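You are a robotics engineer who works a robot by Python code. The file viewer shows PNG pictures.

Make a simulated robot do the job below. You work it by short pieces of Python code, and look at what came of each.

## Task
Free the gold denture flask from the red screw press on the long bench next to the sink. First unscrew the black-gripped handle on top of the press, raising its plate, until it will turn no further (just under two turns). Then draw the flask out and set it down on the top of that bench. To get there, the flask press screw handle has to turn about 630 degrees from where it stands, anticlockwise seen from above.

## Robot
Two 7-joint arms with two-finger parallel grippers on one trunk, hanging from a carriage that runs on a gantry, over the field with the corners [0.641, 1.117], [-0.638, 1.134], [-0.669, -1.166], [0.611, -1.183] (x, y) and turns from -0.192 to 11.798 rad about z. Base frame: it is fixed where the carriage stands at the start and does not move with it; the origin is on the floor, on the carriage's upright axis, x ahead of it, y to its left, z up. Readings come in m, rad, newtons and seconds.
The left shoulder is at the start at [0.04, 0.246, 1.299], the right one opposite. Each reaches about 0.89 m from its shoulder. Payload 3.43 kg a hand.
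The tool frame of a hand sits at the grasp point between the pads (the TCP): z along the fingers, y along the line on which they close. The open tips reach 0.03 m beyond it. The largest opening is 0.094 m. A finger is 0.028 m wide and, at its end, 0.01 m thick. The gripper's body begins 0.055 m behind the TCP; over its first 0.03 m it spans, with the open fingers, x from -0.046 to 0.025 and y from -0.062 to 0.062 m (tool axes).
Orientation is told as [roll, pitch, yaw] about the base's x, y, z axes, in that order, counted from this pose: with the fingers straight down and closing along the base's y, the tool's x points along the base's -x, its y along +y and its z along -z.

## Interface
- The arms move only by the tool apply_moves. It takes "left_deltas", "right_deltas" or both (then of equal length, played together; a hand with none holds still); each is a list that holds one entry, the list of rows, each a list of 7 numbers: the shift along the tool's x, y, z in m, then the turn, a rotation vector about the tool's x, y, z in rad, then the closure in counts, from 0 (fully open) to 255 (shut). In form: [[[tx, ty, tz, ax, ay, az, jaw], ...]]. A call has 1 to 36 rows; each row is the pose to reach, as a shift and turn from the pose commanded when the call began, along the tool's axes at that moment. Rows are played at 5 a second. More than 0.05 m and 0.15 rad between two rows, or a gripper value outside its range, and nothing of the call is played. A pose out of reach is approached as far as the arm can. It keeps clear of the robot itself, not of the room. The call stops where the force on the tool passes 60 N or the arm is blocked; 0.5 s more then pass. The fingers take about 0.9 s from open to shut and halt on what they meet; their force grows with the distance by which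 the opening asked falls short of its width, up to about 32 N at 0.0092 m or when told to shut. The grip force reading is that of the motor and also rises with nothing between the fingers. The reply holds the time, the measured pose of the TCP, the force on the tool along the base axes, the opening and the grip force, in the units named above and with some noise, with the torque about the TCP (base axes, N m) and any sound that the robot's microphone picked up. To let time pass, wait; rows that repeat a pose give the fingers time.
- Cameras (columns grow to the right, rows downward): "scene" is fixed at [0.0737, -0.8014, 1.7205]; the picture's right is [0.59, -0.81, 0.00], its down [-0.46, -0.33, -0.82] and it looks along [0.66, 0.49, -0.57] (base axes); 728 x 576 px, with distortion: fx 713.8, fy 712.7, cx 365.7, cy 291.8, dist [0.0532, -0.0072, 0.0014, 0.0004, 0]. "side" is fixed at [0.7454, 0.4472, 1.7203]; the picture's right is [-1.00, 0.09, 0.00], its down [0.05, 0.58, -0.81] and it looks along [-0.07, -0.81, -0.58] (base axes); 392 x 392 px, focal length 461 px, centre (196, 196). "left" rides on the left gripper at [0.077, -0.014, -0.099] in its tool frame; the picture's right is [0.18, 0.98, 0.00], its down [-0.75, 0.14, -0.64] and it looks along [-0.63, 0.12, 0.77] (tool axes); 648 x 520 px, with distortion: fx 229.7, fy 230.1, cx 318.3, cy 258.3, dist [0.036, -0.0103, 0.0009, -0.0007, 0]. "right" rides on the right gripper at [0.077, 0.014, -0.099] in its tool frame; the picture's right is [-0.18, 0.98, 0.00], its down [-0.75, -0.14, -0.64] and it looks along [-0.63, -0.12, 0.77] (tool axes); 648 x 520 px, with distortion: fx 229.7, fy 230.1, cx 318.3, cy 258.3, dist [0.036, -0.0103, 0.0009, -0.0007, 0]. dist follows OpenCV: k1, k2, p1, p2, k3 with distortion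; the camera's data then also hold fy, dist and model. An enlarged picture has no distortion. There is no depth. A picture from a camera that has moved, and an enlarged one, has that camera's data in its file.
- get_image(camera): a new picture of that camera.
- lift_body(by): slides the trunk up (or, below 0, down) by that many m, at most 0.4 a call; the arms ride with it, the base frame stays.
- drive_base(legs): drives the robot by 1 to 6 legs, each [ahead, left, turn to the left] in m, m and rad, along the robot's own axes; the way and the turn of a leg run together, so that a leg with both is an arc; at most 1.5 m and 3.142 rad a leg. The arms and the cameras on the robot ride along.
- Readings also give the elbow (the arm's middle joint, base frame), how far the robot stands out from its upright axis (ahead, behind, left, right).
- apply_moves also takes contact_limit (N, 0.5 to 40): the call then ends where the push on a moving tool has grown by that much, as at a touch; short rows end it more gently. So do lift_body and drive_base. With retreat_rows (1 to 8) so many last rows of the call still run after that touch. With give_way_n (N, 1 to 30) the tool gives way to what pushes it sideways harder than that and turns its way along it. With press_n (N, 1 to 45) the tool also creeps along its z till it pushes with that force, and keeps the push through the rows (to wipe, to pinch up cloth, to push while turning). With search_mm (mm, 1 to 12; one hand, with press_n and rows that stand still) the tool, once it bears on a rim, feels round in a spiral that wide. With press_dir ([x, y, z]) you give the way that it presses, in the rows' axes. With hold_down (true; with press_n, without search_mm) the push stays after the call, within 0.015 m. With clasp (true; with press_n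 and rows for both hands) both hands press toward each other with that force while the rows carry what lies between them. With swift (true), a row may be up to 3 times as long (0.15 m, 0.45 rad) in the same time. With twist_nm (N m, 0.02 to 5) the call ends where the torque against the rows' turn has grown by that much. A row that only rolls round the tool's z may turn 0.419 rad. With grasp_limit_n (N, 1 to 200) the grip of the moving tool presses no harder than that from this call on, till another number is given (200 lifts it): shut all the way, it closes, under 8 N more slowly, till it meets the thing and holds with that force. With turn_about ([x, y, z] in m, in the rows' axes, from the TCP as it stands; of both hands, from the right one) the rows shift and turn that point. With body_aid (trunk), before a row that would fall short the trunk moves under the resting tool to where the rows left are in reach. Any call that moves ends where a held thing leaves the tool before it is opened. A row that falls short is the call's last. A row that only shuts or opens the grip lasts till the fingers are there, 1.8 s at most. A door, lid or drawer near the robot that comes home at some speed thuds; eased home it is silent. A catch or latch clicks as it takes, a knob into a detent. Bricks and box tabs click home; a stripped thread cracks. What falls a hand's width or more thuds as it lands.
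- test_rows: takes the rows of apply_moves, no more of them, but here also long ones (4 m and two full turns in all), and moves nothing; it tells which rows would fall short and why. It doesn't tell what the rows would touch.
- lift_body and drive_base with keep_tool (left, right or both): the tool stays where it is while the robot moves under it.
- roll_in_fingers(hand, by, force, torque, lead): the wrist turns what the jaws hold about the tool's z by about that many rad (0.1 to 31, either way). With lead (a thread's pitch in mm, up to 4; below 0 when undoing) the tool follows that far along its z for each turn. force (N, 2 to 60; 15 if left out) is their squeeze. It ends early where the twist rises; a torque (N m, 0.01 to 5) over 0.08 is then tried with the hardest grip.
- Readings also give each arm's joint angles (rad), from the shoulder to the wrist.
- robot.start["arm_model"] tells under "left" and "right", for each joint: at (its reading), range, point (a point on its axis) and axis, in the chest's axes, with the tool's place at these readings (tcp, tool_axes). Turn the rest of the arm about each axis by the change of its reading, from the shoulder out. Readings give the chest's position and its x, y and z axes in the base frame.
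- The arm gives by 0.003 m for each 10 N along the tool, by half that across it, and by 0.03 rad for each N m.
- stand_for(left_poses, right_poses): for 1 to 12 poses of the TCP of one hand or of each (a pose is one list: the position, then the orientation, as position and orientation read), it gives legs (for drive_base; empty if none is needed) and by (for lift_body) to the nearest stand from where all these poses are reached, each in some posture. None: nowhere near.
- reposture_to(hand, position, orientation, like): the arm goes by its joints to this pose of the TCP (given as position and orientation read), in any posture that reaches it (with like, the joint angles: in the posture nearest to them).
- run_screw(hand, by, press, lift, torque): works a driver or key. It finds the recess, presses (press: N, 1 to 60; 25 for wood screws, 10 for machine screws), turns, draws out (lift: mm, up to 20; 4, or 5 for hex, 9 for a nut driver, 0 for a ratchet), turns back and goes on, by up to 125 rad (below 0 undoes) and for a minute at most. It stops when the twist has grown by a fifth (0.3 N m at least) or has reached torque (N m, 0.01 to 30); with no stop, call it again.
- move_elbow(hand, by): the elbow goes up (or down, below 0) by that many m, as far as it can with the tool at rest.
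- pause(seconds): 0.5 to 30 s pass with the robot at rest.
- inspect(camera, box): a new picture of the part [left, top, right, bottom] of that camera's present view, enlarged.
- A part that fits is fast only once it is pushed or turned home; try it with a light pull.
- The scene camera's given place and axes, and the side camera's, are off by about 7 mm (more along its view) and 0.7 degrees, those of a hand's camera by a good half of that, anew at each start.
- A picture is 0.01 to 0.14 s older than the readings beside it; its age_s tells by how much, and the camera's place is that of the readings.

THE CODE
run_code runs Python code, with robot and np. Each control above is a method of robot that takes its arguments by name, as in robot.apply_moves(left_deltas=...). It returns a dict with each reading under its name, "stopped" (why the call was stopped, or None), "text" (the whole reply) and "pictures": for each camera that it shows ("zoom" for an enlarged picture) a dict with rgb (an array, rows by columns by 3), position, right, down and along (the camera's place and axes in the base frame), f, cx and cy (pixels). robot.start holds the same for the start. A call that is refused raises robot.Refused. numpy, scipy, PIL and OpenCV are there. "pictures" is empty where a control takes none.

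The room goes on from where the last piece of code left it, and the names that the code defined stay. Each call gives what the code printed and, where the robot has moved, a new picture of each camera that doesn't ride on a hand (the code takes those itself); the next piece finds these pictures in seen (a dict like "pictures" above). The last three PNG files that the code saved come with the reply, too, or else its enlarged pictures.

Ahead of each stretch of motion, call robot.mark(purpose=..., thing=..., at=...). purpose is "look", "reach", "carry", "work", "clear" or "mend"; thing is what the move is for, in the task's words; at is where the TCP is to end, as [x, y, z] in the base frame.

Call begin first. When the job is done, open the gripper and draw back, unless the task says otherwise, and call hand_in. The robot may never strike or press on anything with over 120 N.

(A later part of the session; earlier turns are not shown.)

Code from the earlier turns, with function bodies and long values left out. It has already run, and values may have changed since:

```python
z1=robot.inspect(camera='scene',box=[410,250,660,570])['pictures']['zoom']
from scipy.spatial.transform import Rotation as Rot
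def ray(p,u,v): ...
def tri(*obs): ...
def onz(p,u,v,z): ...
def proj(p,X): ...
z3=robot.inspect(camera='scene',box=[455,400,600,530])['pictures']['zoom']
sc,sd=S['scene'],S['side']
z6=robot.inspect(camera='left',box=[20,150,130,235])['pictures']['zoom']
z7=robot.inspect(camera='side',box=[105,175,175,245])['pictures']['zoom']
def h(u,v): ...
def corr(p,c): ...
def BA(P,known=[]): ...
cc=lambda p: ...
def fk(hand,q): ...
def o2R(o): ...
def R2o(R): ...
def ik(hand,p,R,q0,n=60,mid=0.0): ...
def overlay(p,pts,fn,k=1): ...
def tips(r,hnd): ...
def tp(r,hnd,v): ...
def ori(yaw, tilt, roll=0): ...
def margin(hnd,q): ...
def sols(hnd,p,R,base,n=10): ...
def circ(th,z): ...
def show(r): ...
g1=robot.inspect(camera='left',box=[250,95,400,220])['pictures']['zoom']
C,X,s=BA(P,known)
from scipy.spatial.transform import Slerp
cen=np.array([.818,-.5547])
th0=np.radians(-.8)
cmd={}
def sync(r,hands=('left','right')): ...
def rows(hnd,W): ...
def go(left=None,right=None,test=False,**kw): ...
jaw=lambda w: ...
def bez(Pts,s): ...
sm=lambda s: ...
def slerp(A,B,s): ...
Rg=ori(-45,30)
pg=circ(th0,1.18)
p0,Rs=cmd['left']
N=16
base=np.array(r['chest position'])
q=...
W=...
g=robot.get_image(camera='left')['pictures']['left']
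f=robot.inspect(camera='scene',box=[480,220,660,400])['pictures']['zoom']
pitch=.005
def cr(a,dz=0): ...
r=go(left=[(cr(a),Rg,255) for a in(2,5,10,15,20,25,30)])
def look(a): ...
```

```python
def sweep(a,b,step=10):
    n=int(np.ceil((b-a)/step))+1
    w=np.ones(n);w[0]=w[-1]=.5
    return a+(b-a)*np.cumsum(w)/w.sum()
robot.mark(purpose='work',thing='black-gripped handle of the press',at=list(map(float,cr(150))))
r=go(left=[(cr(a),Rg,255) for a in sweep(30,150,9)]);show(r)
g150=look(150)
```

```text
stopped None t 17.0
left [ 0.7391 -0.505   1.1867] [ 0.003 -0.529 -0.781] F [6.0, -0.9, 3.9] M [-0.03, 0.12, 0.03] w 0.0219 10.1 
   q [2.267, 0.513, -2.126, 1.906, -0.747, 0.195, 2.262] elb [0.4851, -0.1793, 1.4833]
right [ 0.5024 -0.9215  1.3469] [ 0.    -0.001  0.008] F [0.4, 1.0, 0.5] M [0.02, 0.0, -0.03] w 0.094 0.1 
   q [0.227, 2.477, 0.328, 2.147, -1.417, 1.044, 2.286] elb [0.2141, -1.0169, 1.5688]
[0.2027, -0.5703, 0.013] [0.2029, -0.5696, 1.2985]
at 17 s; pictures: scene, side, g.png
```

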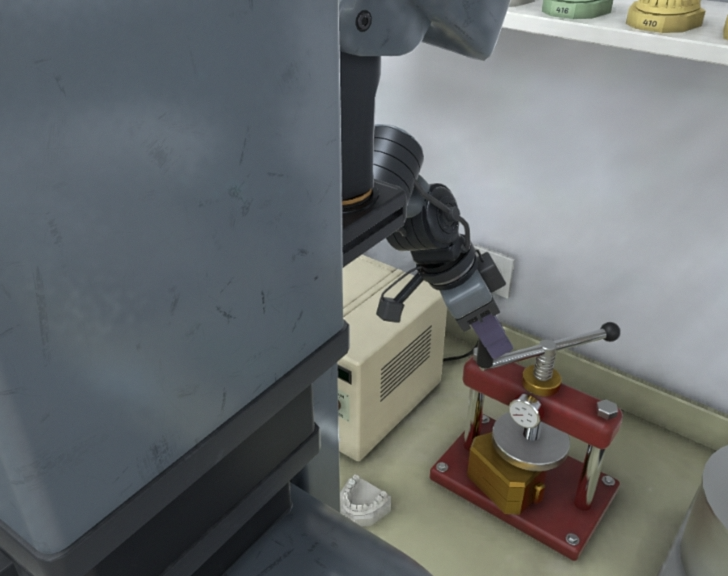

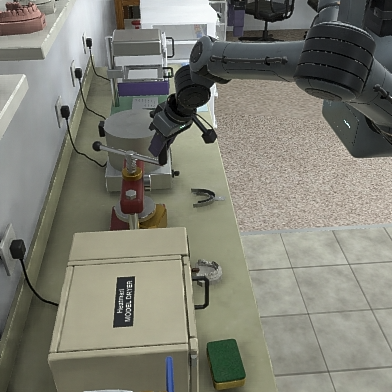

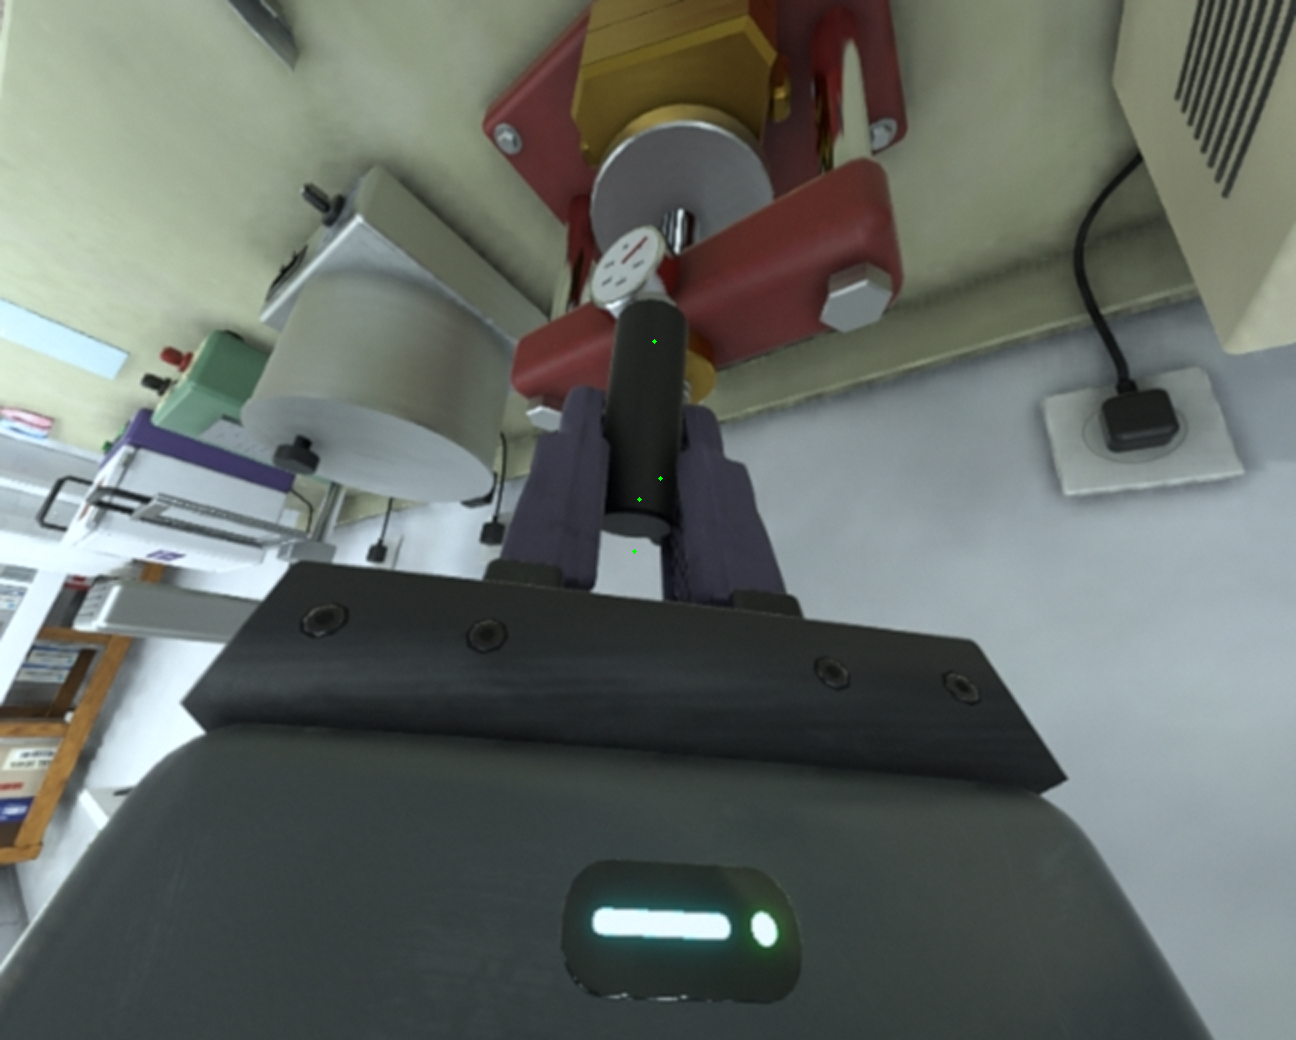

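```python
robot.mark(purpose='work',thing='black-gripped handle of the press',at=list(map(float,cr(330))))
r=go(left=[(cr(a,-.001),Rg,255) for a in sweep(150,330,9)]);show(r);print(cmd['left'][0])
g330=look(330)
f=robot.inspect(camera='scene',box=[490,290,630,410])['pictures']['zoom'];f['cam']='scene';overlay(f,[X['screwtop']+[0,0,d] for d in(0,.005,.01)],'f.png')
```

```text
stopped None t 21.7
left [ 0.9004 -0.6059  1.1853] [-0.001 -0.523 -0.786] F [1.1, -4.1, 2.5] M [-0.01, 0.13, 0.05] w 0.0218 10.5 
   q [2.023, -0.012, -2.185, 0.976, -0.705, 0.539, 2.084] elb [0.5532, -0.351, 1.4323]
right [ 0.502  -0.9215  1.3468] [0.    0.001 0.008] F [0.0, -0.4, -0.4] M [0.0, 0.0, 0.01] w 0.094 0.0 
   q [0.227, 2.475, 0.328, 2.149, -1.415, 1.042, 2.29] elb [0.2141, -1.0169, 1.5688]
[0.2027, -0.5703, 0.013] [0.2021, -0.5684, 1.2999]
[ 0.8996 -0.6033  1.1836]
at 22 s; pictures: scene, side, g.png, f.png
```

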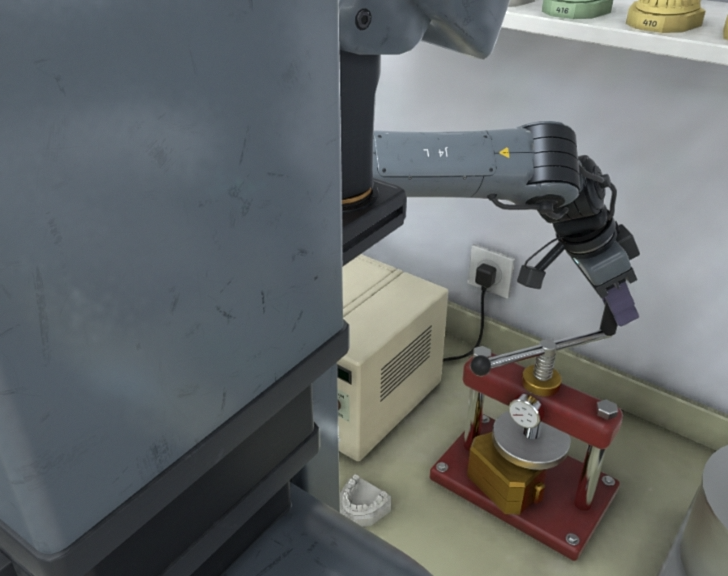

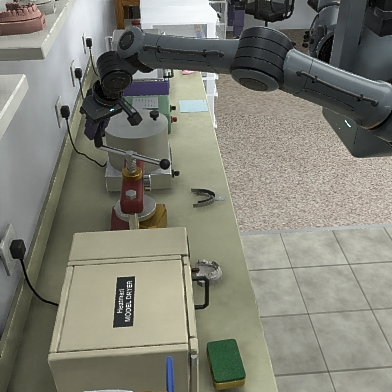

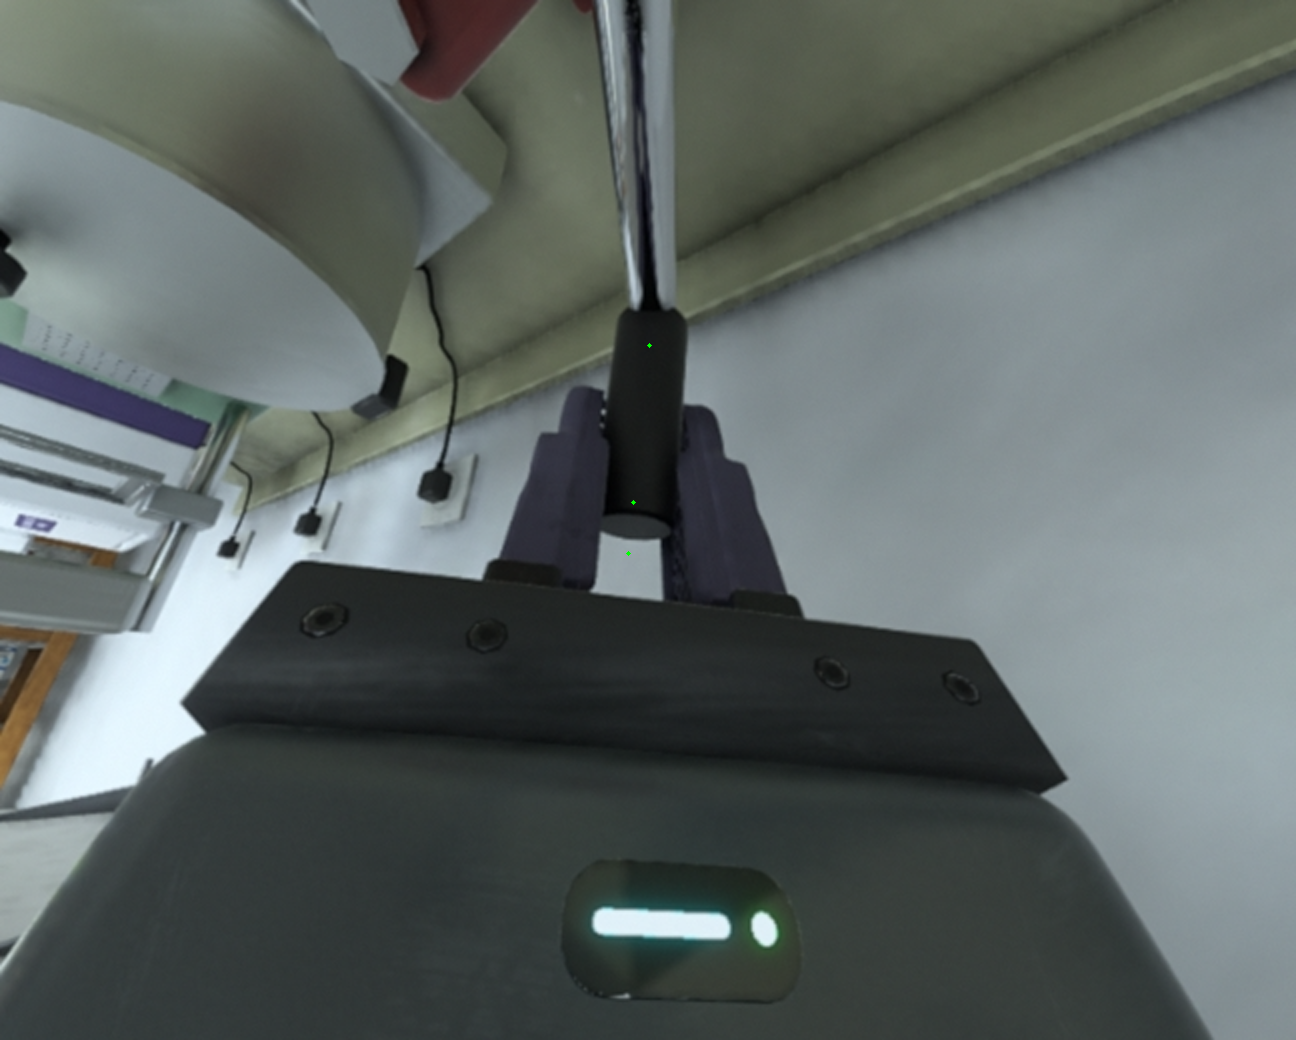

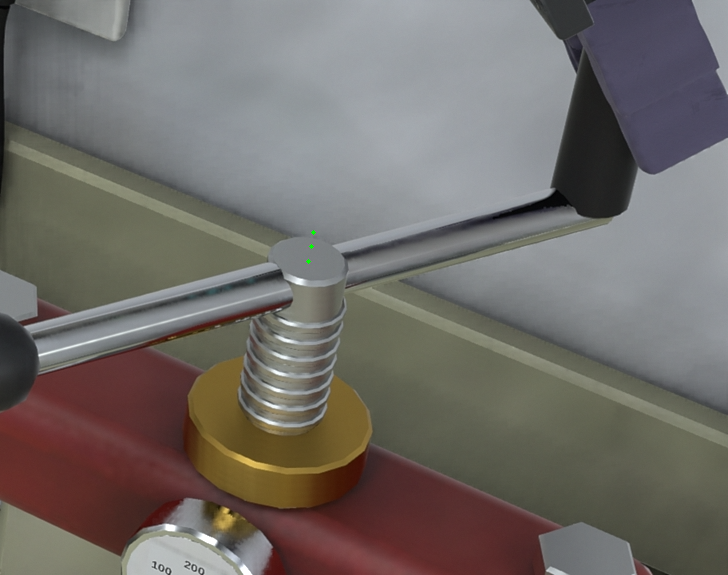

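```python
pitch=0
robot.mark(purpose='work',thing='black-gripped handle of the press',at=list(map(float,cr(610))))
r=go(left=[(cr(a,-.001+.0046*(1-sm((a-330)/120))),Rg,255) for a in sweep(330,610,9.5)]);show(r);print(cmd['left'][0])
g610=look(610)
```

```text
stopped None t 28.2
left [ 0.7831 -0.6434  1.1812] [-0.002 -0.52  -0.783] F [-2.9, -0.8, 8.5] M [0.06, 0.22, 0.15] w 0.0227 12.8 
   q [2.122, 0.117, -2.019, 1.496, -0.787, 0.253, 2.316] elb [0.5405, -0.3086, 1.4627]
right [ 0.502  -0.9216  1.3468] [-0.002  0.001  0.008] F [-0.7, 0.3, 0.1] M [-0.02, -0.02, 0.01] w 0.094 0.0 
   q [0.227, 2.473, 0.328, 2.15, -1.415, 1.04, 2.292] elb [0.2147, -1.0165, 1.5721]
[0.2027, -0.5703, 0.012] [0.2022, -0.5684, 1.3003]
[ 0.7843 -0.6435  1.179 ]
at 28 s; pictures: scene, side, g.png
```

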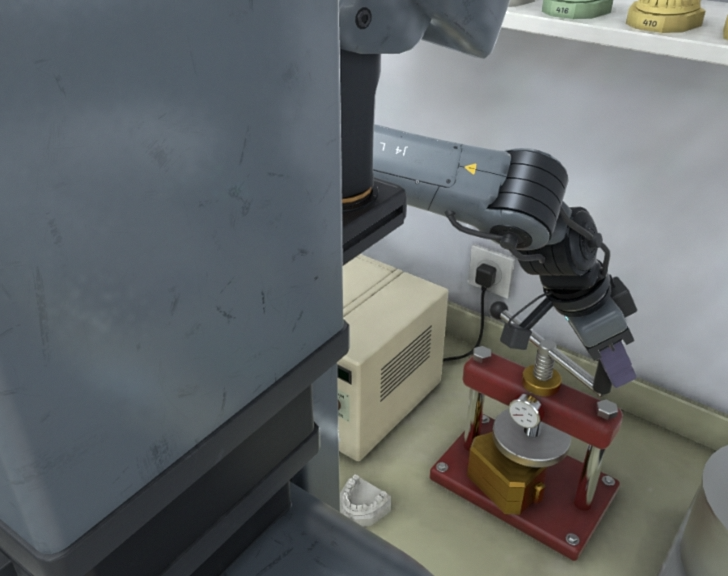

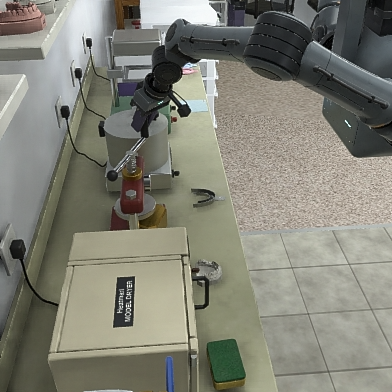

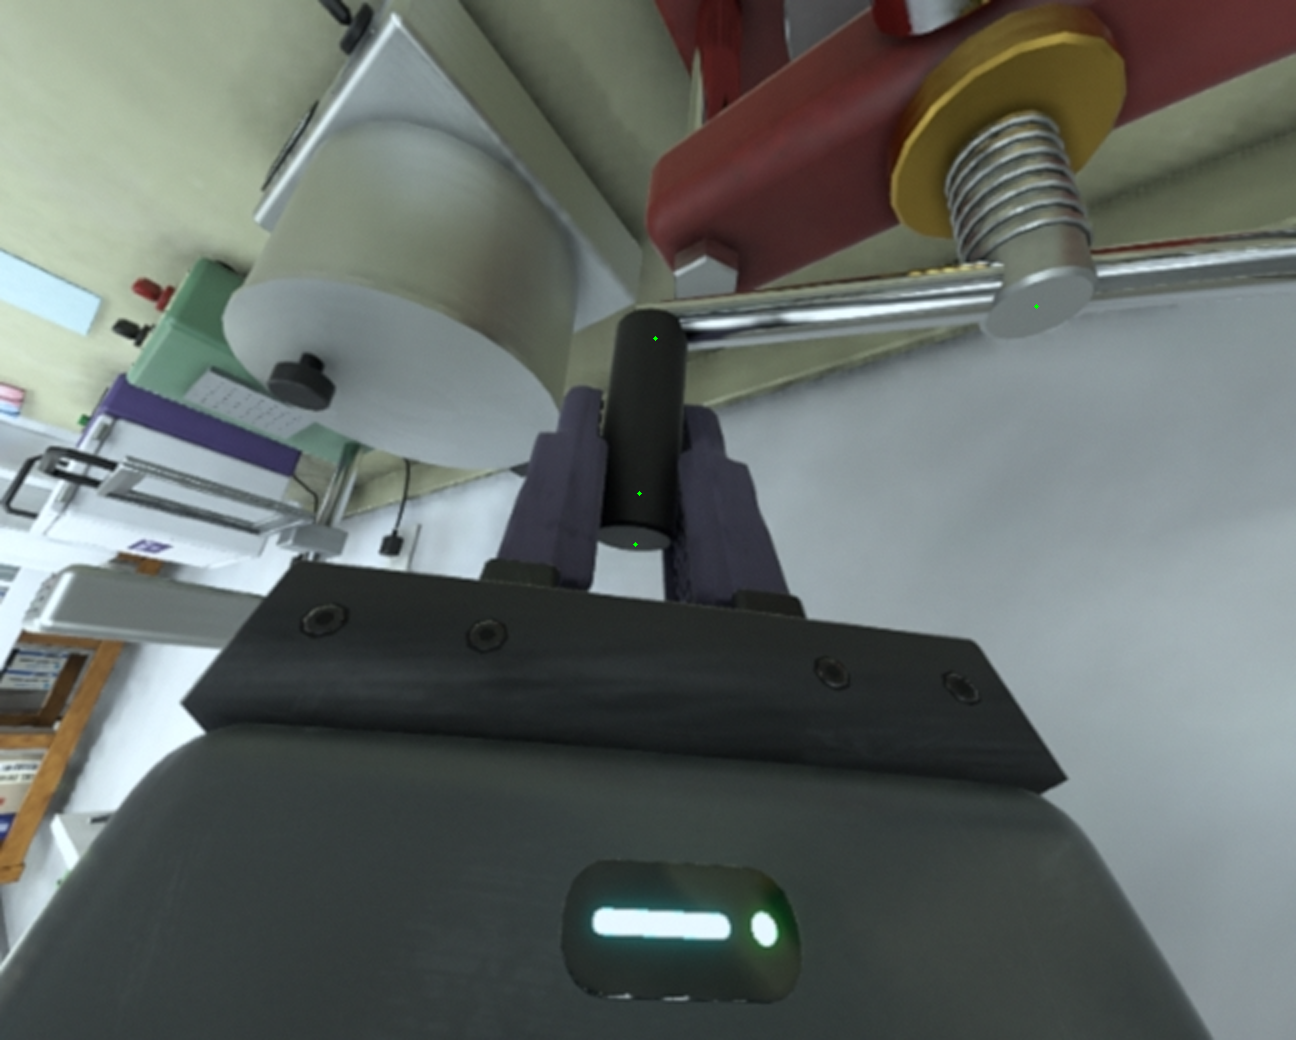

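```python
robot.mark(purpose='work',thing='black-gripped handle of the press',at=list(map(float,cr(633))))
r=go(left=[(cr(a,-.0005),Rg,255) for a in np.arange(612.5,655,2.5)],contact_limit=11);show(r);print(r['text'][:300])
p=np.array(r['left_position']);print('angle',np.degrees(np.arctan2(p[1]-cen[1],p[0]-cen[0])-th0)+720)
g630=look(630)
f=robot.inspect(camera='scene',box=[430,290,680,540])['pictures']['zoom'];f['cam']='scene';overlay(f,[],'f.png')
```

```text
stopped stopped in row 12 (left hand): the force on the tool changed by as much as was asked; the commanded pose now lies on the row's line, as far along as the tool got t 31.0
left [ 0.8188 -0.6524  1.1813] [-0.002 -0.515 -0.79 ] F [-1.1, -3.1, 1.5] M [0.06, 0.06, 0.05] w 0.0226 13.2 
   q [2.087, 0.042, -2.054, 1.309, -0.773, 0.339, 2.241] elb [0.541, -0.3361, 1.4555]
right [ 0.502  -0.9216  1.3468] [0.    0.001 0.008] F [0.9, -0.4, 0.2] M [-0.02, 0.02, 0.0] w 0.094 0.2 
   q [0.227, 2.473, 0.328, 2.15, -1.415, 1.04, 2.29] elb [0.2147, -1.0165, 1.5721]
[0.2028, -0.5703, 0.013] [0.2021, -0.5684, 1.3004]
clock: 31.0
left_position: [0.8188, -0.6524, 1.1813]
left_orientation: [-0.002, -0.515, -0.79]
left_force: [-1.1, -3.1, 1.5]
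left_moment: [0.06, 0.06, 0.05]
left_width: 0.0226
left_finger_force: 13.2
left_joint angles: [2.087, 0.042, -2.054, 1.309, -0.773, 0.339, 2.241]
left_elbow: [0.541, -0.3361, 
angle 631.2691463584632
at 31 s; pictures: scene, side, g.png, f.png
```

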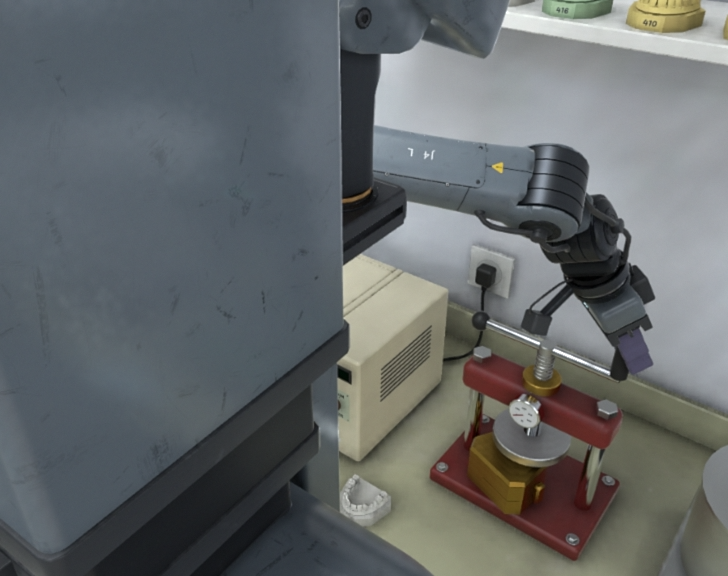

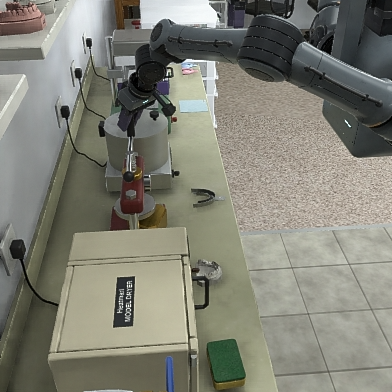

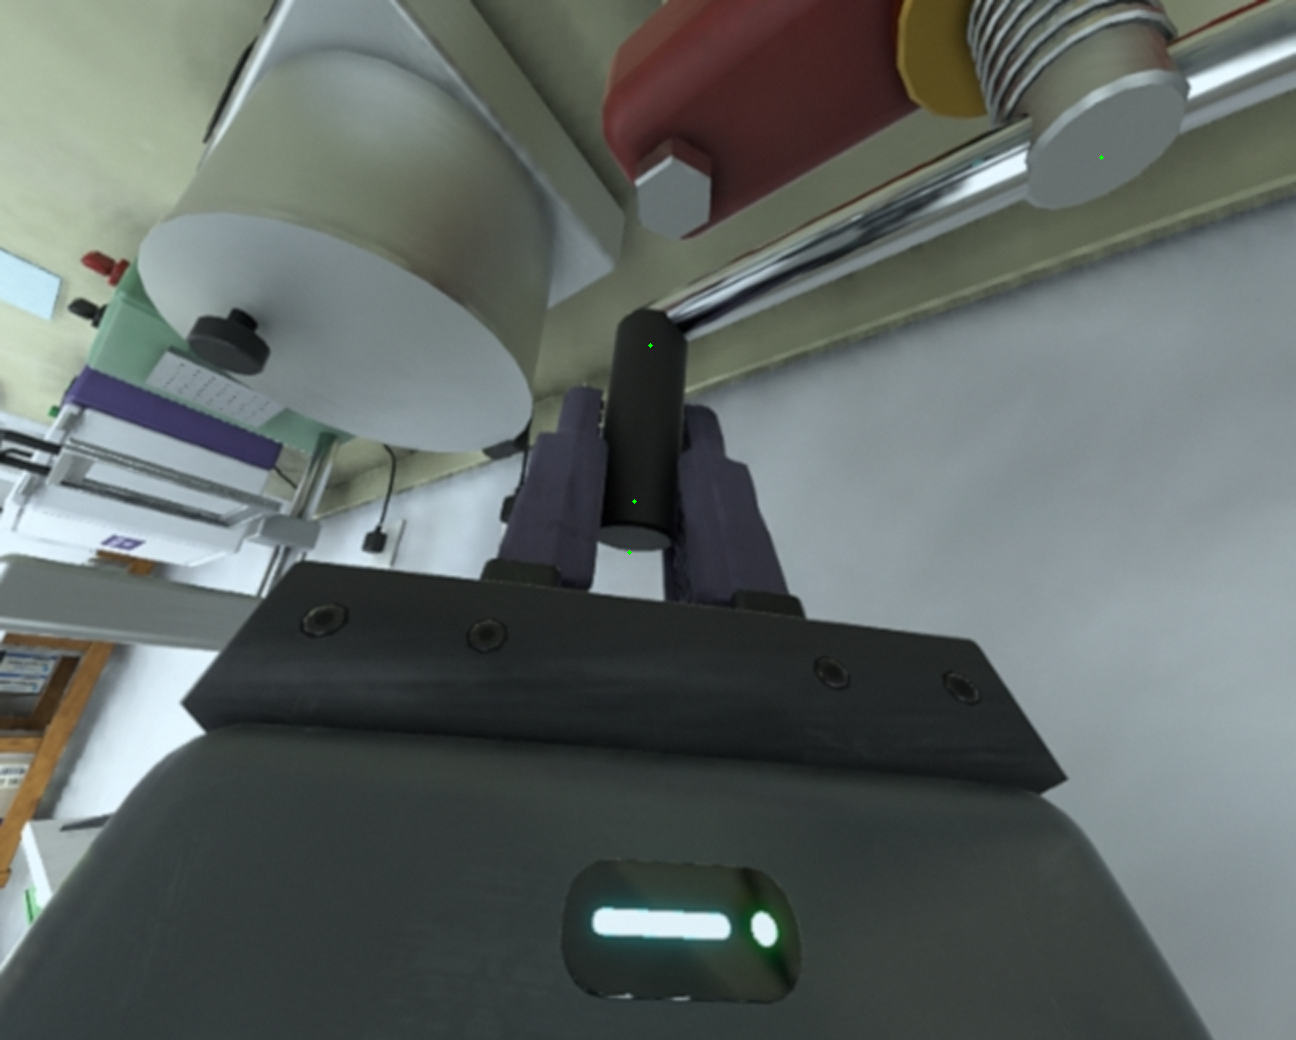

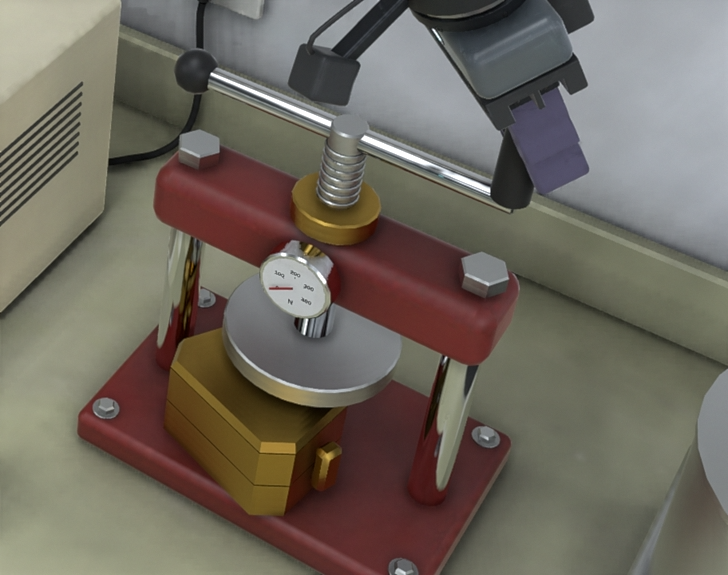

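```python
b=onz(cc(f),196,70,1.1288);print('ball',b,'angle',np.degrees(np.arctan2(cen[1]-b[1],cen[0]-b[0])-th0)+720)
s1=robot.inspect(camera='side',box=[105,175,175,245])['pictures']['zoom'];s1['cam']='side'
s2=robot.inspect(camera='scene',box=[455,400,600,530])['pictures']['zoom'];s2['cam']='scene'
zm=.913
e1=X['fLm']-X['fRm'];e1[2]=0;e1/=np.linalg.norm(e1);e2=np.array([e1[1],-e1[0],0]);o=(X['fLm']+X['fRm'])/2
for n,p,uv in [('R2',z3,(341,447)),('R3',z3,(440,358)),('L2',z6,h(985,552)),('rearL',z7,h(255,570))]:
    Y=onz(cc(p),*uv,zm);print(n,Y,(Y-o)@e1,(Y-o)@e2)
Y=tri((cc(z3),418,373),(cc(g1),*h(503,345)));print('lugtop',Y,(Y[0]-o)@e1,(Y[0]-o)@e2)
for uv in[(477,348),(493,306),(483,366)]:print('lug',onz(cc(g1),*h(*uv),Y[0][2]-.004))
ring=lambda c,r_,z:[np.array([c[0]+r_*np.cos(t),c[1]+r_*np.sin(t),z]) for t in np.linspace(0,6.28,24)]
L=ring(cen,.055,.975)+ring(X['topL'],.0115,.886)+ring(X['topR'],.0115,.886)
overlay(s1,L,'s1.png',2);overlay(s2,L,'s2.png')
zb=.868
for n,uv in[('base FR',(438,556)),('base FL',(179,412)),('model a',(15,485)),('model b',(60,498)),('model c',(107,468))]: print(n,onz(cc(z1),*uv,zb))
for n,uv in[('edge',(823/3,1150/3)),('edge',(660/3,450/3)),('tray',(580/3,622/3)),('tray',(675/3,597/3)),('tray',(630/3,618/3))]: print(n,onz(cc(sd),*uv,zb))
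for n,uv in[('edge',(170,470)),('edge',(310,570))]: print(n,onz(cc(sc),*uv,zb))
for uv in[(215,72),(1150,280)]:print('base top corner',onz(cc(g1),*h(*uv),.885))
for uv in[(150,505),(1140,695),(92,760),(1195,790)]:print('beam',onz(cc(g1),*h(*uv),1.025),onz(cc(g1),*h(*uv),1.06))
```

```text
ball [ 0.8194 -0.4547  1.1288] angle 629.9879296925873
R2 [ 0.7473 -0.5827  0.913 ] -0.0533880864841952 0.018238121285294437
R3 [ 0.7998 -0.5923  0.913 ] -0.043947755059804444 0.07079775984525015
L2 [ 0.784  -0.4822  0.913 ] 0.0536338034717917 0.017301516861203257
rearL [ 0.8431 -0.5405  0.913 ] 0.019752331588759667 0.09306327016877063
lugtop (array([ 0.7729, -0.5947,  0.9322]), [0.0004, 0.0004]) -0.05563721396716235 0.04637311981706376
lug [ 0.7756 -0.6009  0.9282]
lug [ 0.7662 -0.5985  0.9282]
lug [ 0.7792 -0.599   0.9282]
base FR [ 0.7377 -0.673   0.868 ]
base FL [ 0.7396 -0.4393  0.868 ]
model a [ 0.5968 -0.3742  0.868 ]
model b [ 0.6083 -0.4106  0.868 ]
model c [ 0.6547 -0.4238  0.868 ]
edge [ 0.5414 -0.0656  0.868 ]
edge [ 0.5239 -1.0041  0.868 ]
tray [ 0.6518 -0.6664  0.868 ]
tray [ 0.5495 -0.6999  0.868 ]
tray [ 0.6004 -0.6682  0.868 ]
edge [ 0.5136 -0.1065  0.868 ]
edge [ 0.5089 -0.3931  0.868 ]
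base top corner [ 0.7383 -0.6703  0.885 ]
base top corner [ 0.7402 -0.4394  0.885 ]
beam [ 0.7932 -0.6589  1.025 ] [ 0.7818 -0.6532  1.06  ]
beam [ 0.7942 -0.4532  1.025 ] [ 0.7827 -0.4653  1.06  ]
beam [ 0.8481 -0.6693  1.025 ] [ 0.832  -0.6626  1.06  ]
beam [ 0.8118 -0.434   1.025 ] [ 0.7989 -0.4478  1.06  ]
at 31 s; pictures: s1.png, s2.png
```

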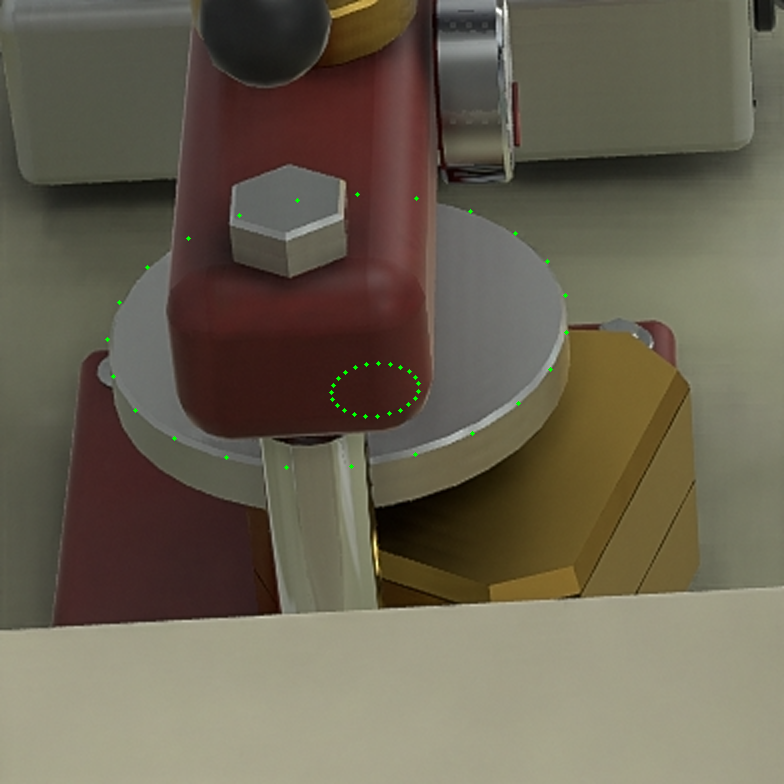

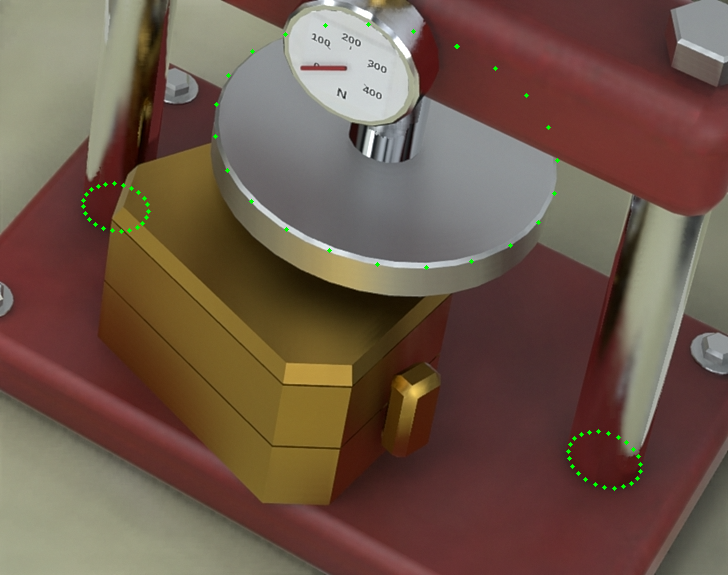

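```python
TILT=52
RL=ori(-9,TILT);RR=ori(2,TILT)
# contact points on the outer finger faces, 0.012 short of the tips
cL=np.array([.784,-.4822,.921]);cR=np.array([.7756,-.601,.918])
pL=cL-RL@np.array([0,-.0105,.018]);pR=cR-RR@np.array([0,.0105,.017])
print(pL,pR,'left tip corners',[pL+RL@np.array([x,0,.03]) for x in(-.014,.014)],[pR+RR@np.array([x,0,.03]) for x in(-.014,.014)])
print('body top',pL+RL@np.array([-.046,0,-.055]),'cam',pL+RL@np.array([.077,0,-.099]))
gap=.007
qL=pL+gap*RL[:,1];qR=pR-gap*RR[:,1]
aL=qL-.04*RL[:,2];aR=qR-.04*RR[:,2]
sync(r)
pl0,Rl0=cmd['left'];pr0,Rr0=cmd['right'];N=22
WL=[(bez([pl0,pl0-.13*Rl0[:,2],[.62,-.50,1.2],aL-.10*RL[:,2],aL],sm(i/N)),slerp(Rl0,RL,sm((i/N-.2)/.7)),jaw(.05*(1-sm((i/N-.5)/.35)))) for i in range(1,N+1)]
WR=[(bez([pr0,[.55,-.8,1.2],aR-.12*RR[:,2]+[0,-.03,0],aR],sm(i/N)),slerp(Rr0,RR,sm(i/N/.85)),jaw(.094*(1-sm((i/N-.2)/.6)))) for i in range(1,N+1)]
print(go(left=WL+[(qL,RL,255)],right=WR+[(qR,RR,255)],test=True)['text'])
D=np.array([-.135,-.005,0])
print(go(left=WL+[(pL,RL,255),(pL+D,RL,255),(pL+D-[0,0,.02],RL,255)],right=WR+[(pR,RR,255),(pR+D,RR,255),(pR+D-[0,0,.02],RR,255)],test=True)['text'])
base=np.array(r['chest position'])
for hnd,Wx,pe,Re in(('left',WL,pL,RL),('right',WR,pR,RR)):
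    q=np.array(r[hnd+'_joint angles'])
    for i,(p,R,j) in enumerate(Wx+[(pe,Re,0),(pe+D/2,Re,0),(pe+D,Re,0),(pe+D-[0,0,.02],Re,0)]):
        q,e=ik(hnd,p-base,R,q,n=20,mid=.02)
        if i%2:print(hnd,p.round(3),q.round(2),'%.4f'%e,(fk(hnd,q)[2][3]+base).round(2))
```

```text
[ 0.7716 -0.4696  0.9321] [ 0.7626 -0.612   0.9285] left tip corners [array([ 0.8035, -0.4747,  0.9246]), array([ 0.7865, -0.472 ,  0.9026])] [array([ 0.7948, -0.6108,  0.921 ]), array([ 0.7776, -0.6114,  0.899 ])]
body top [ 0.7568 -0.4673  1.0022] cam [ 0.6478 -0.45    0.9324]
right hand would fall short: row 8, 9, 10, 11, 12, 13, 14, 15, 16, 17, 18, 19, 20, 21, 22, 23 (row 8: joint 4, 5, 7 at its end (1 is at the shoulder); short by 0.026 m and 0.052 rad; another posture of the arm reaches the last pose; with body_aid the robot looks for a place from which the rows are in reach)
right hand would fall short: row 8, 9, 10, 11, 12, 13, 14, 15, 16, 17, 18, 19, 20, 21, 22, 23, 24, 25 (row 8: joint 4, 5, 7 at its end (1 is at the shoulder); short by 0.026 m and 0.052 rad; another posture of the arm reaches the last pose; with body_aid the robot looks for a place from which the rows are in reach)
left [ 0.814 -0.648  1.191] [ 2.07  0.08 -1.98  1.33 -0.85  0.3   2.2 ] 0.0000 [ 0.55 -0.32  1.45]
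left [ 0.799 -0.634  1.212] [ 2.08  0.15 -1.9   1.41 -0.93  0.28  2.19] 0.0000 [ 0.54 -0.3   1.46]
left [ 0.771 -0.609  1.225] [ 2.1   0.26 -1.83  1.57 -0.99  0.21  2.24] 0.0000 [ 0.54 -0.26  1.46]
left [ 0.735 -0.576  1.219] [ 2.09  0.4  -1.78  1.82 -1.04  0.07  2.36] 0.0000 [ 0.53 -0.22  1.46]
left [ 0.702 -0.538  1.186] [ 2.05  0.54 -1.78  2.06 -1.06 -0.14  2.52] 0.0000 [ 0.52 -0.18  1.44]
left [ 0.682 -0.503  1.134] [ 1.95  0.62 -1.83  2.23 -1.06 -0.42  2.64] 0.0000 [ 0.52 -0.15  1.4 ]
left [ 0.68  -0.477  1.074] [ 1.79  0.67 -1.89  2.27 -1.02 -0.72  2.66] 0.0000 [ 0.52 -0.13  1.35]
left [ 0.695 -0.462  1.021] [ 1.59  0.71 -1.9   2.2  -0.85 -0.94  2.51] 0.0000 [ 0.52 -0.12  1.29]
left [ 0.716 -0.456  0.983] [ 1.45  0.72 -1.91  2.1  -0.59 -1.04  2.29] 0.0000 [ 0.51 -0.12  1.26]
left [ 0.734 -0.457  0.963] [ 1.38  0.71 -1.91  2.02 -0.43 -1.05  2.14] 0.0000 [ 0.51 -0.12  1.24]
left [ 0.742 -0.458  0.957] [ 1.33  0.72 -1.87  1.98 -0.39 -1.04  2.07] 0.0000 [ 0.51 -0.12  1.23]
left [ 0.704 -0.472  0.932] [ 1.27  0.69 -1.94  2.03 -0.21 -1.14  1.96] 0.0000 [ 0.51 -0.13  1.21]
left [ 0.637 -0.475  0.912] [ 1.4   0.59 -2.3   2.15  0.13 -1.29  1.94] 0.0000 [ 0.53 -0.15  1.23]
right [ 0.505 -0.913  1.337] [ 0.23  2.45  0.34  2.2  -1.34  1.01  2.39] 0.0000 [ 0.21 -1.02  1.57]
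right [ 0.515 -0.889  1.308] [ 0.2   2.37  0.41  2.31 -1.23  0.89  2.6 ] 0.0000 [ 0.22 -1.04  1.55]
right [ 0.532 -0.853  1.265] [ 0.09  2.31  0.51  2.44 -1.1   0.67  2.85] 0.0000 [ 0.25 -1.05  1.54]
right [ 0.555 -0.809  1.211] [-0.47  2.14  1.03  2.5  -1.3   0.33  2.97] 0.0158 [ 0.35 -1.09  1.47]
right [ 0.583 -0.761  1.152] [-0.92  2.15  1.24  2.5  -1.3  -0.08  2.97] 0.0415 [ 0.42 -1.08  1.42]
right [ 0.616 -0.716  1.094] [-0.92  2.25  1.18  2.5  -1.3  -0.23  2.97] 0.0957 [ 0.44 -1.06  1.43]
right [ 0.649 -0.677  1.043] [-0.92  2.44  0.74  2.45 -0.74 -0.67  2.97] 0.0791 [ 0.47 -1.02  1.45]
right [ 0.681 -0.649  1.003] [-0.92  2.44  0.72  2.43 -0.68 -0.71  2.97] 0.1274 [ 0.47 -1.02  1.45]
right [ 0.707 -0.631  0.975] [-0.92  2.44  0.7   2.4  -0.64 -0.71  2.97] 0.1643 [ 0.47 -1.02  1.45]
right [ 0.725 -0.623  0.958] [-0.92  2.44  0.63  2.43 -0.54 -0.8   2.97] 0.1871 [ 0.47 -1.02  1.44]
right [ 0.731 -0.62   0.953] [-0.92  2.44  0.6   2.44 -0.5  -0.84  2.97] 0.1961 [ 0.47 -1.02  1.44]
right [ 0.695 -0.614  0.928] [-0.92  2.44  0.56  2.5  -0.48 -0.87  2.97] 0.2064 [ 0.47 -1.02  1.44]
right [ 0.628 -0.617  0.908] [-0.92  2.44  0.59  2.51 -0.57 -0.8   2.97] 0.2043 [ 0.47 -1.02  1.44]
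at 31 s; pictures: scene, side
```

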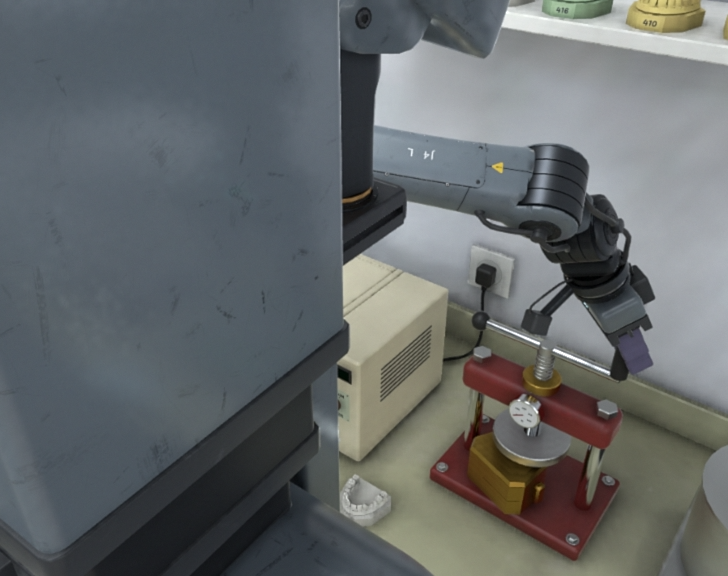

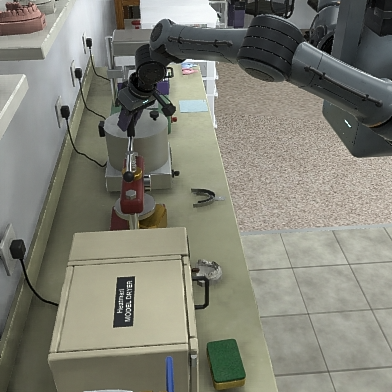

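```python
qs=np.array(r['right_joint angles'])
for seed in([1.2,.6,-1.6,1.8,-.5,-1,2],[.7,.6,-1.2,1.8,-.2,-1.1,1.3]):
  for tgt,Rt in((np.array([.62,-.68,1.08]),ori(8,40)),(aR-.06*RR[:,2],RR)):
    qe,e=ik('right',tgt-base,Rt,seed,mid=.01);print('end',qe.round(2),e)
    Wj=[]
    for i in range(1,25):
        q=qs+(qe-qs)*i/24;t,R,pts,_=fk('right',q);R=Rot.from_matrix(R).as_matrix();Wj.append((t+base,R,255))
        if i%4==0:print('  ',(t+base).round(2),np.degrees(R2o(R)).round(0),'elb',(pts[3]+base).round(2))
    print(go(right=Wj+[(aR,RR,255),(pR,RR,255),(pR+D,RR,255),(pR+D-[0,0,.02],RR,255)],test=True)['text'])
```

```text
end [ 1.43  0.8  -1.46  2.39 -1.4  -0.74  2.84] 0.04404669749812076
   [ 0.51 -1.    1.29] [  6.  -7. -12.] elb [ 0.19 -1.09  1.49]
   [ 0.54 -1.01  1.2 ] [ 11. -10. -18.] elb [ 0.2  -1.14  1.4 ]
   [ 0.58 -0.97  1.13] [ 14. -13. -19.] elb [ 0.26 -1.15  1.32]
   [ 0.61 -0.89  1.08] [ 15. -19. -14.] elb [ 0.33 -1.14  1.27]
   [ 0.64 -0.79  1.06] [ 12. -28.  -4.] elb [ 0.42 -1.1   1.25]
   [ 0.64 -0.7   1.07] [  4. -41.  11.] elb [ 0.5  -1.04  1.27]
right hand would fall short: row 25, 26, 27, 28 (row 25: joint 1, 2, 7 at its end (1 is at the shoulder); short by 0.136 m and 0.244 rad; another posture of the arm reaches the last pose; with body_aid the robot looks for a place from which the rows are in reach)
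end [ 0.74  0.5  -1.12  2.07 -0.99 -1.49  2.15] 1.7999311774222227e-07
   [ 0.56 -1.    1.28] [  4. -13.  -3.] elb [ 0.21 -1.1   1.49]
   [ 0.61 -1.03  1.18] [  7. -22.  -7.] elb [ 0.24 -1.14  1.38]
   [ 0.66 -0.99  1.08] [  9. -29. -10.] elb [ 0.29 -1.15  1.28]
   [ 0.7  -0.89  1.  ] [  9. -35.  -9.] elb [ 0.35 -1.12  1.18]
   [ 0.71 -0.76  0.97] [  6. -42.  -6.] elb [ 0.41 -1.05  1.12]
   [ 0.68 -0.62  0.99] [  0. -52.   2.] elb [ 0.46 -0.95  1.08]
right hand would fall short: row 20, 21, 22, 23, 24, 25, 26, 27, 28 (row 20: joint 1, 2 at its end (1 is at the shoulder); short by 0.007 m and 0.0 rad; another posture of the arm reaches the last pose; with body_aid the robot looks for a place from which the rows are in reach)
end [-0.   -0.18 -0.2   2.46 -0.7  -1.84  0.62] 6.782388154736167e-07
   [ 0.57 -0.95  1.25] [  2. -17.  21.] elb [ 0.24 -1.11  1.46]
   [ 0.64 -0.93  1.17] [ -3. -36.  35.] elb [ 0.27 -1.15  1.32]
   [ 0.68 -0.87  1.11] [-13. -51.  41.] elb [ 0.29 -1.12  1.17]
   [ 0.7  -0.8   1.08] [-18. -58.  36.] elb [ 0.29 -1.03  1.05]
   [ 0.67 -0.74  1.07] [-11. -55.  20.] elb [ 0.28 -0.9   0.97]
   [ 0.62 -0.68  1.08] [ -0. -40.   8.] elb [ 0.27 -0.75  0.97]
right hand would fall short: row 21, 22, 23, 24, 25 (row 21: joint 5 at its end (1 is at the shoulder); short by 0.015 m and 0.052 rad; another posture of the arm reaches the last pose; with body_aid the robot looks for a place from which the rows are in reach)
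end [ 0.79  0.6  -1.37  2.12 -0.04 -1.48  1.42] 1.5372716943934356e-07
   [ 0.58 -0.99  1.28] [  5. -18.   8.] elb [ 0.21 -1.1   1.49]
   [ 0.65 -0.99  1.19] [  7. -35.  10.] elb [ 0.24 -1.14  1.39]
   [ 0.72 -0.95  1.12] [  9. -49.   6.] elb [ 0.28 -1.15  1.29]
   [ 0.75 -0.85  1.05] [ 12. -56.  -1.] elb [ 0.34 -1.13  1.2 ]
   [ 0.74 -0.74  1.01] [ 10. -56.  -4.] elb [ 0.4  -1.07  1.13]
   [ 0.68 -0.62  0.99] [  0. -52.   2.] elb [ 0.46 -0.98  1.1 ]
every row is in reach
at 31 s; pictures: scene, side
```

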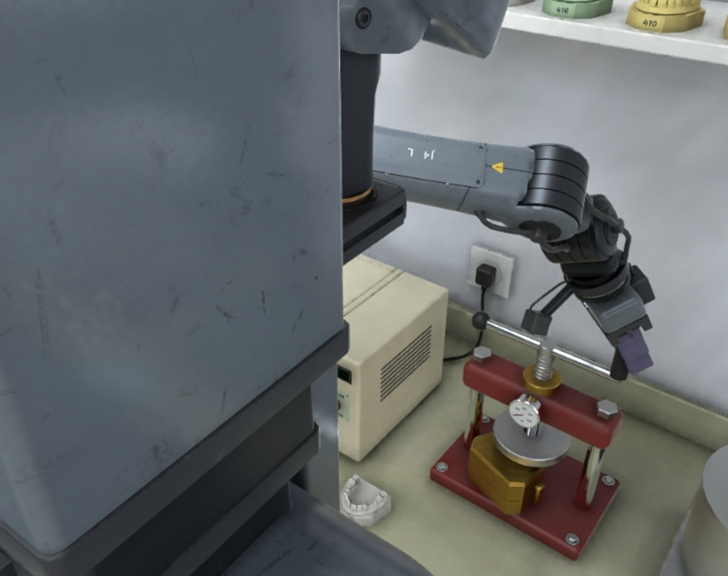

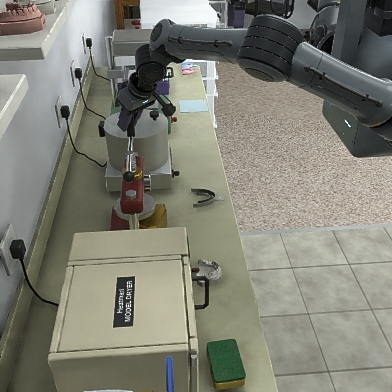

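```python
gA=dict(g1);gA.update(f=229.7,fy=230.1,cx=318.3,cy=258.3,dist=[.036,-.0103,.0009,-.0007,0])
print('lid knob',tri((cc(gA),*h(155,200)),(cc(sd),462/3,341/3)))
print('front knob',tri((cc(gA),*h(376,105)),(cc(sd),530/3,520/3)))
print('base corner',tri((cc(gA),*h(420,148)),(cc(sd),513/3,521/3)))
def pathR(c1,c2,yb,N=24,t0=.85):
    W=[]
    for i in range(1,N+1):
        s=sm(i/N)
        W.append((bez([pr0,c1,c2,aR-.07*RR[:,2],aR],s),ori(2*s+yb*np.sin(np.pi*min(1,s/.95))**1.2 if s<.95 else 2*s,TILT*sm(i/N/t0)),jaw(.094*(1-sm((i/N-.2)/.6)))))
    return W
for c1,c2 in(([.55,-.93,1.1],[.55,-.85,1.0]),([.55,-1.0,1.1],[.55,-.9,.95]),([.6,-1.05,1.15],[.55,-.9,.95])):
  for yb in(0,15,30,45):
    Wx=pathR(c1,c2,yb)
    print(c1,c2,yb,go(right=Wx+[(pR,RR,255),(pR+D,RR,255),(pR+D-[0,0,.02],RR,255)],test=True)['text'][:170])
```

```text
lid knob (array([ 0.7536, -0.8763,  1.0838]), [0.0019, 0.0019])
front knob (array([ 0.6922, -0.8133,  0.8994]), [0.0009, 0.0009])
base corner (array([ 0.7118, -0.7709,  0.9265]), [0.0009, 0.0009])
[0.55, -0.93, 1.1] [0.55, -0.85, 1.0] 0 right hand would fall short: row 8, 9, 10, 11, 12, 13, 14, 15, 16, 17, 18, 19, 20, 21, 22, 23, 24, 25, 26, 27 (row 8: joint 4, 5 at its end (1 is at the shoulder); short 
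[0.55, -0.93, 1.1] [0.55, -0.85, 1.0] 15 right hand would fall short: row 8, 9, 10, 11, 12, 13, 14, 15, 16, 17, 18, 19, 20, 21, 22, 23, 24, 25, 26, 27 (row 8: joint 4, 5 at its end (1 is at the shoulder); short 
[0.55, -0.93, 1.1] [0.55, -0.85, 1.0] 30 right hand would fall short: row 8, 9, 10, 11, 12, 13, 16, 17, 18, 19, 20, 21, 22, 23, 24, 25, 26, 27 (row 8: joint 4, 5 at its end (1 is at the shoulder); short by 0.009
[0.55, -0.93, 1.1] [0.55, -0.85, 1.0] 45 right hand would fall short: row 17, 18, 19, 20, 21, 22, 23, 24, 25, 26, 27 (row 17: joint 1, 2 at its end (1 is at the shoulder); short by 0.023 m and 0.105 rad; another
[0.55, -1.0, 1.1] [0.55, -0.9, 0.95] 0 right hand would fall short: row 9, 10, 11, 12, 13, 14, 15, 16, 17, 18, 19, 20, 21, 22, 23, 24, 25, 26, 27 (row 9: joint 4, 5 at its end (1 is at the shoulder); short by 
[0.55, -1.0, 1.1] [0.55, -0.9, 0.95] 15 right hand would fall short: row 10, 11 (row 10: joint 4, 5 at its end (1 is at the shoulder); short by 0.027 m and 0.052 rad; another posture of the arm reaches the last
[0.55, -1.0, 1.1] [0.55, -0.9, 0.95] 30 every row is in reach
[0.55, -1.0, 1.1] [0.55, -0.9, 0.95] 45 every row is in reach
[0.6, -1.05, 1.15] [0.55, -0.9, 0.95] 0 right hand would fall short: row 15, 16, 17, 18, 19, 20, 21, 22, 23, 24, 25, 26, 27 (row 15: joint 1, 7 at its end (1 is at the shoulder); short by 0.039 m and 0.052 rad;
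[0.6, -1.05, 1.15] [0.55, -0.9, 0.95] 15 right hand would fall short: row 16, 17, 18, 19, 20, 21, 22, 23, 24, 25, 26, 27 (row 16: joint 1, 2 at its end (1 is at the shoulder); short by 0.022 m and 0.035 rad; ano
[0.6, -1.05, 1.15] [0.55, -0.9, 0.95] 30 right hand would fall short: row 17, 18, 19, 20, 21, 22, 23, 24, 25, 26, 27 (row 17: joint 1, 2 at its end (1 is at the shoulder); short by 0.034 m and 0.087 rad; another
[0.6, -1.05, 1.15] [0.55, -0.9, 0.95] 45 right hand would fall short: row 17, 18, 19, 20, 21, 22, 23, 24, 25, 26, 27 (row 17: joint 1, 2 at its end (1 is at the shoulder); short by 0.021 m and 0.087 rad; another
at 31 s; pictures: scene, side
```

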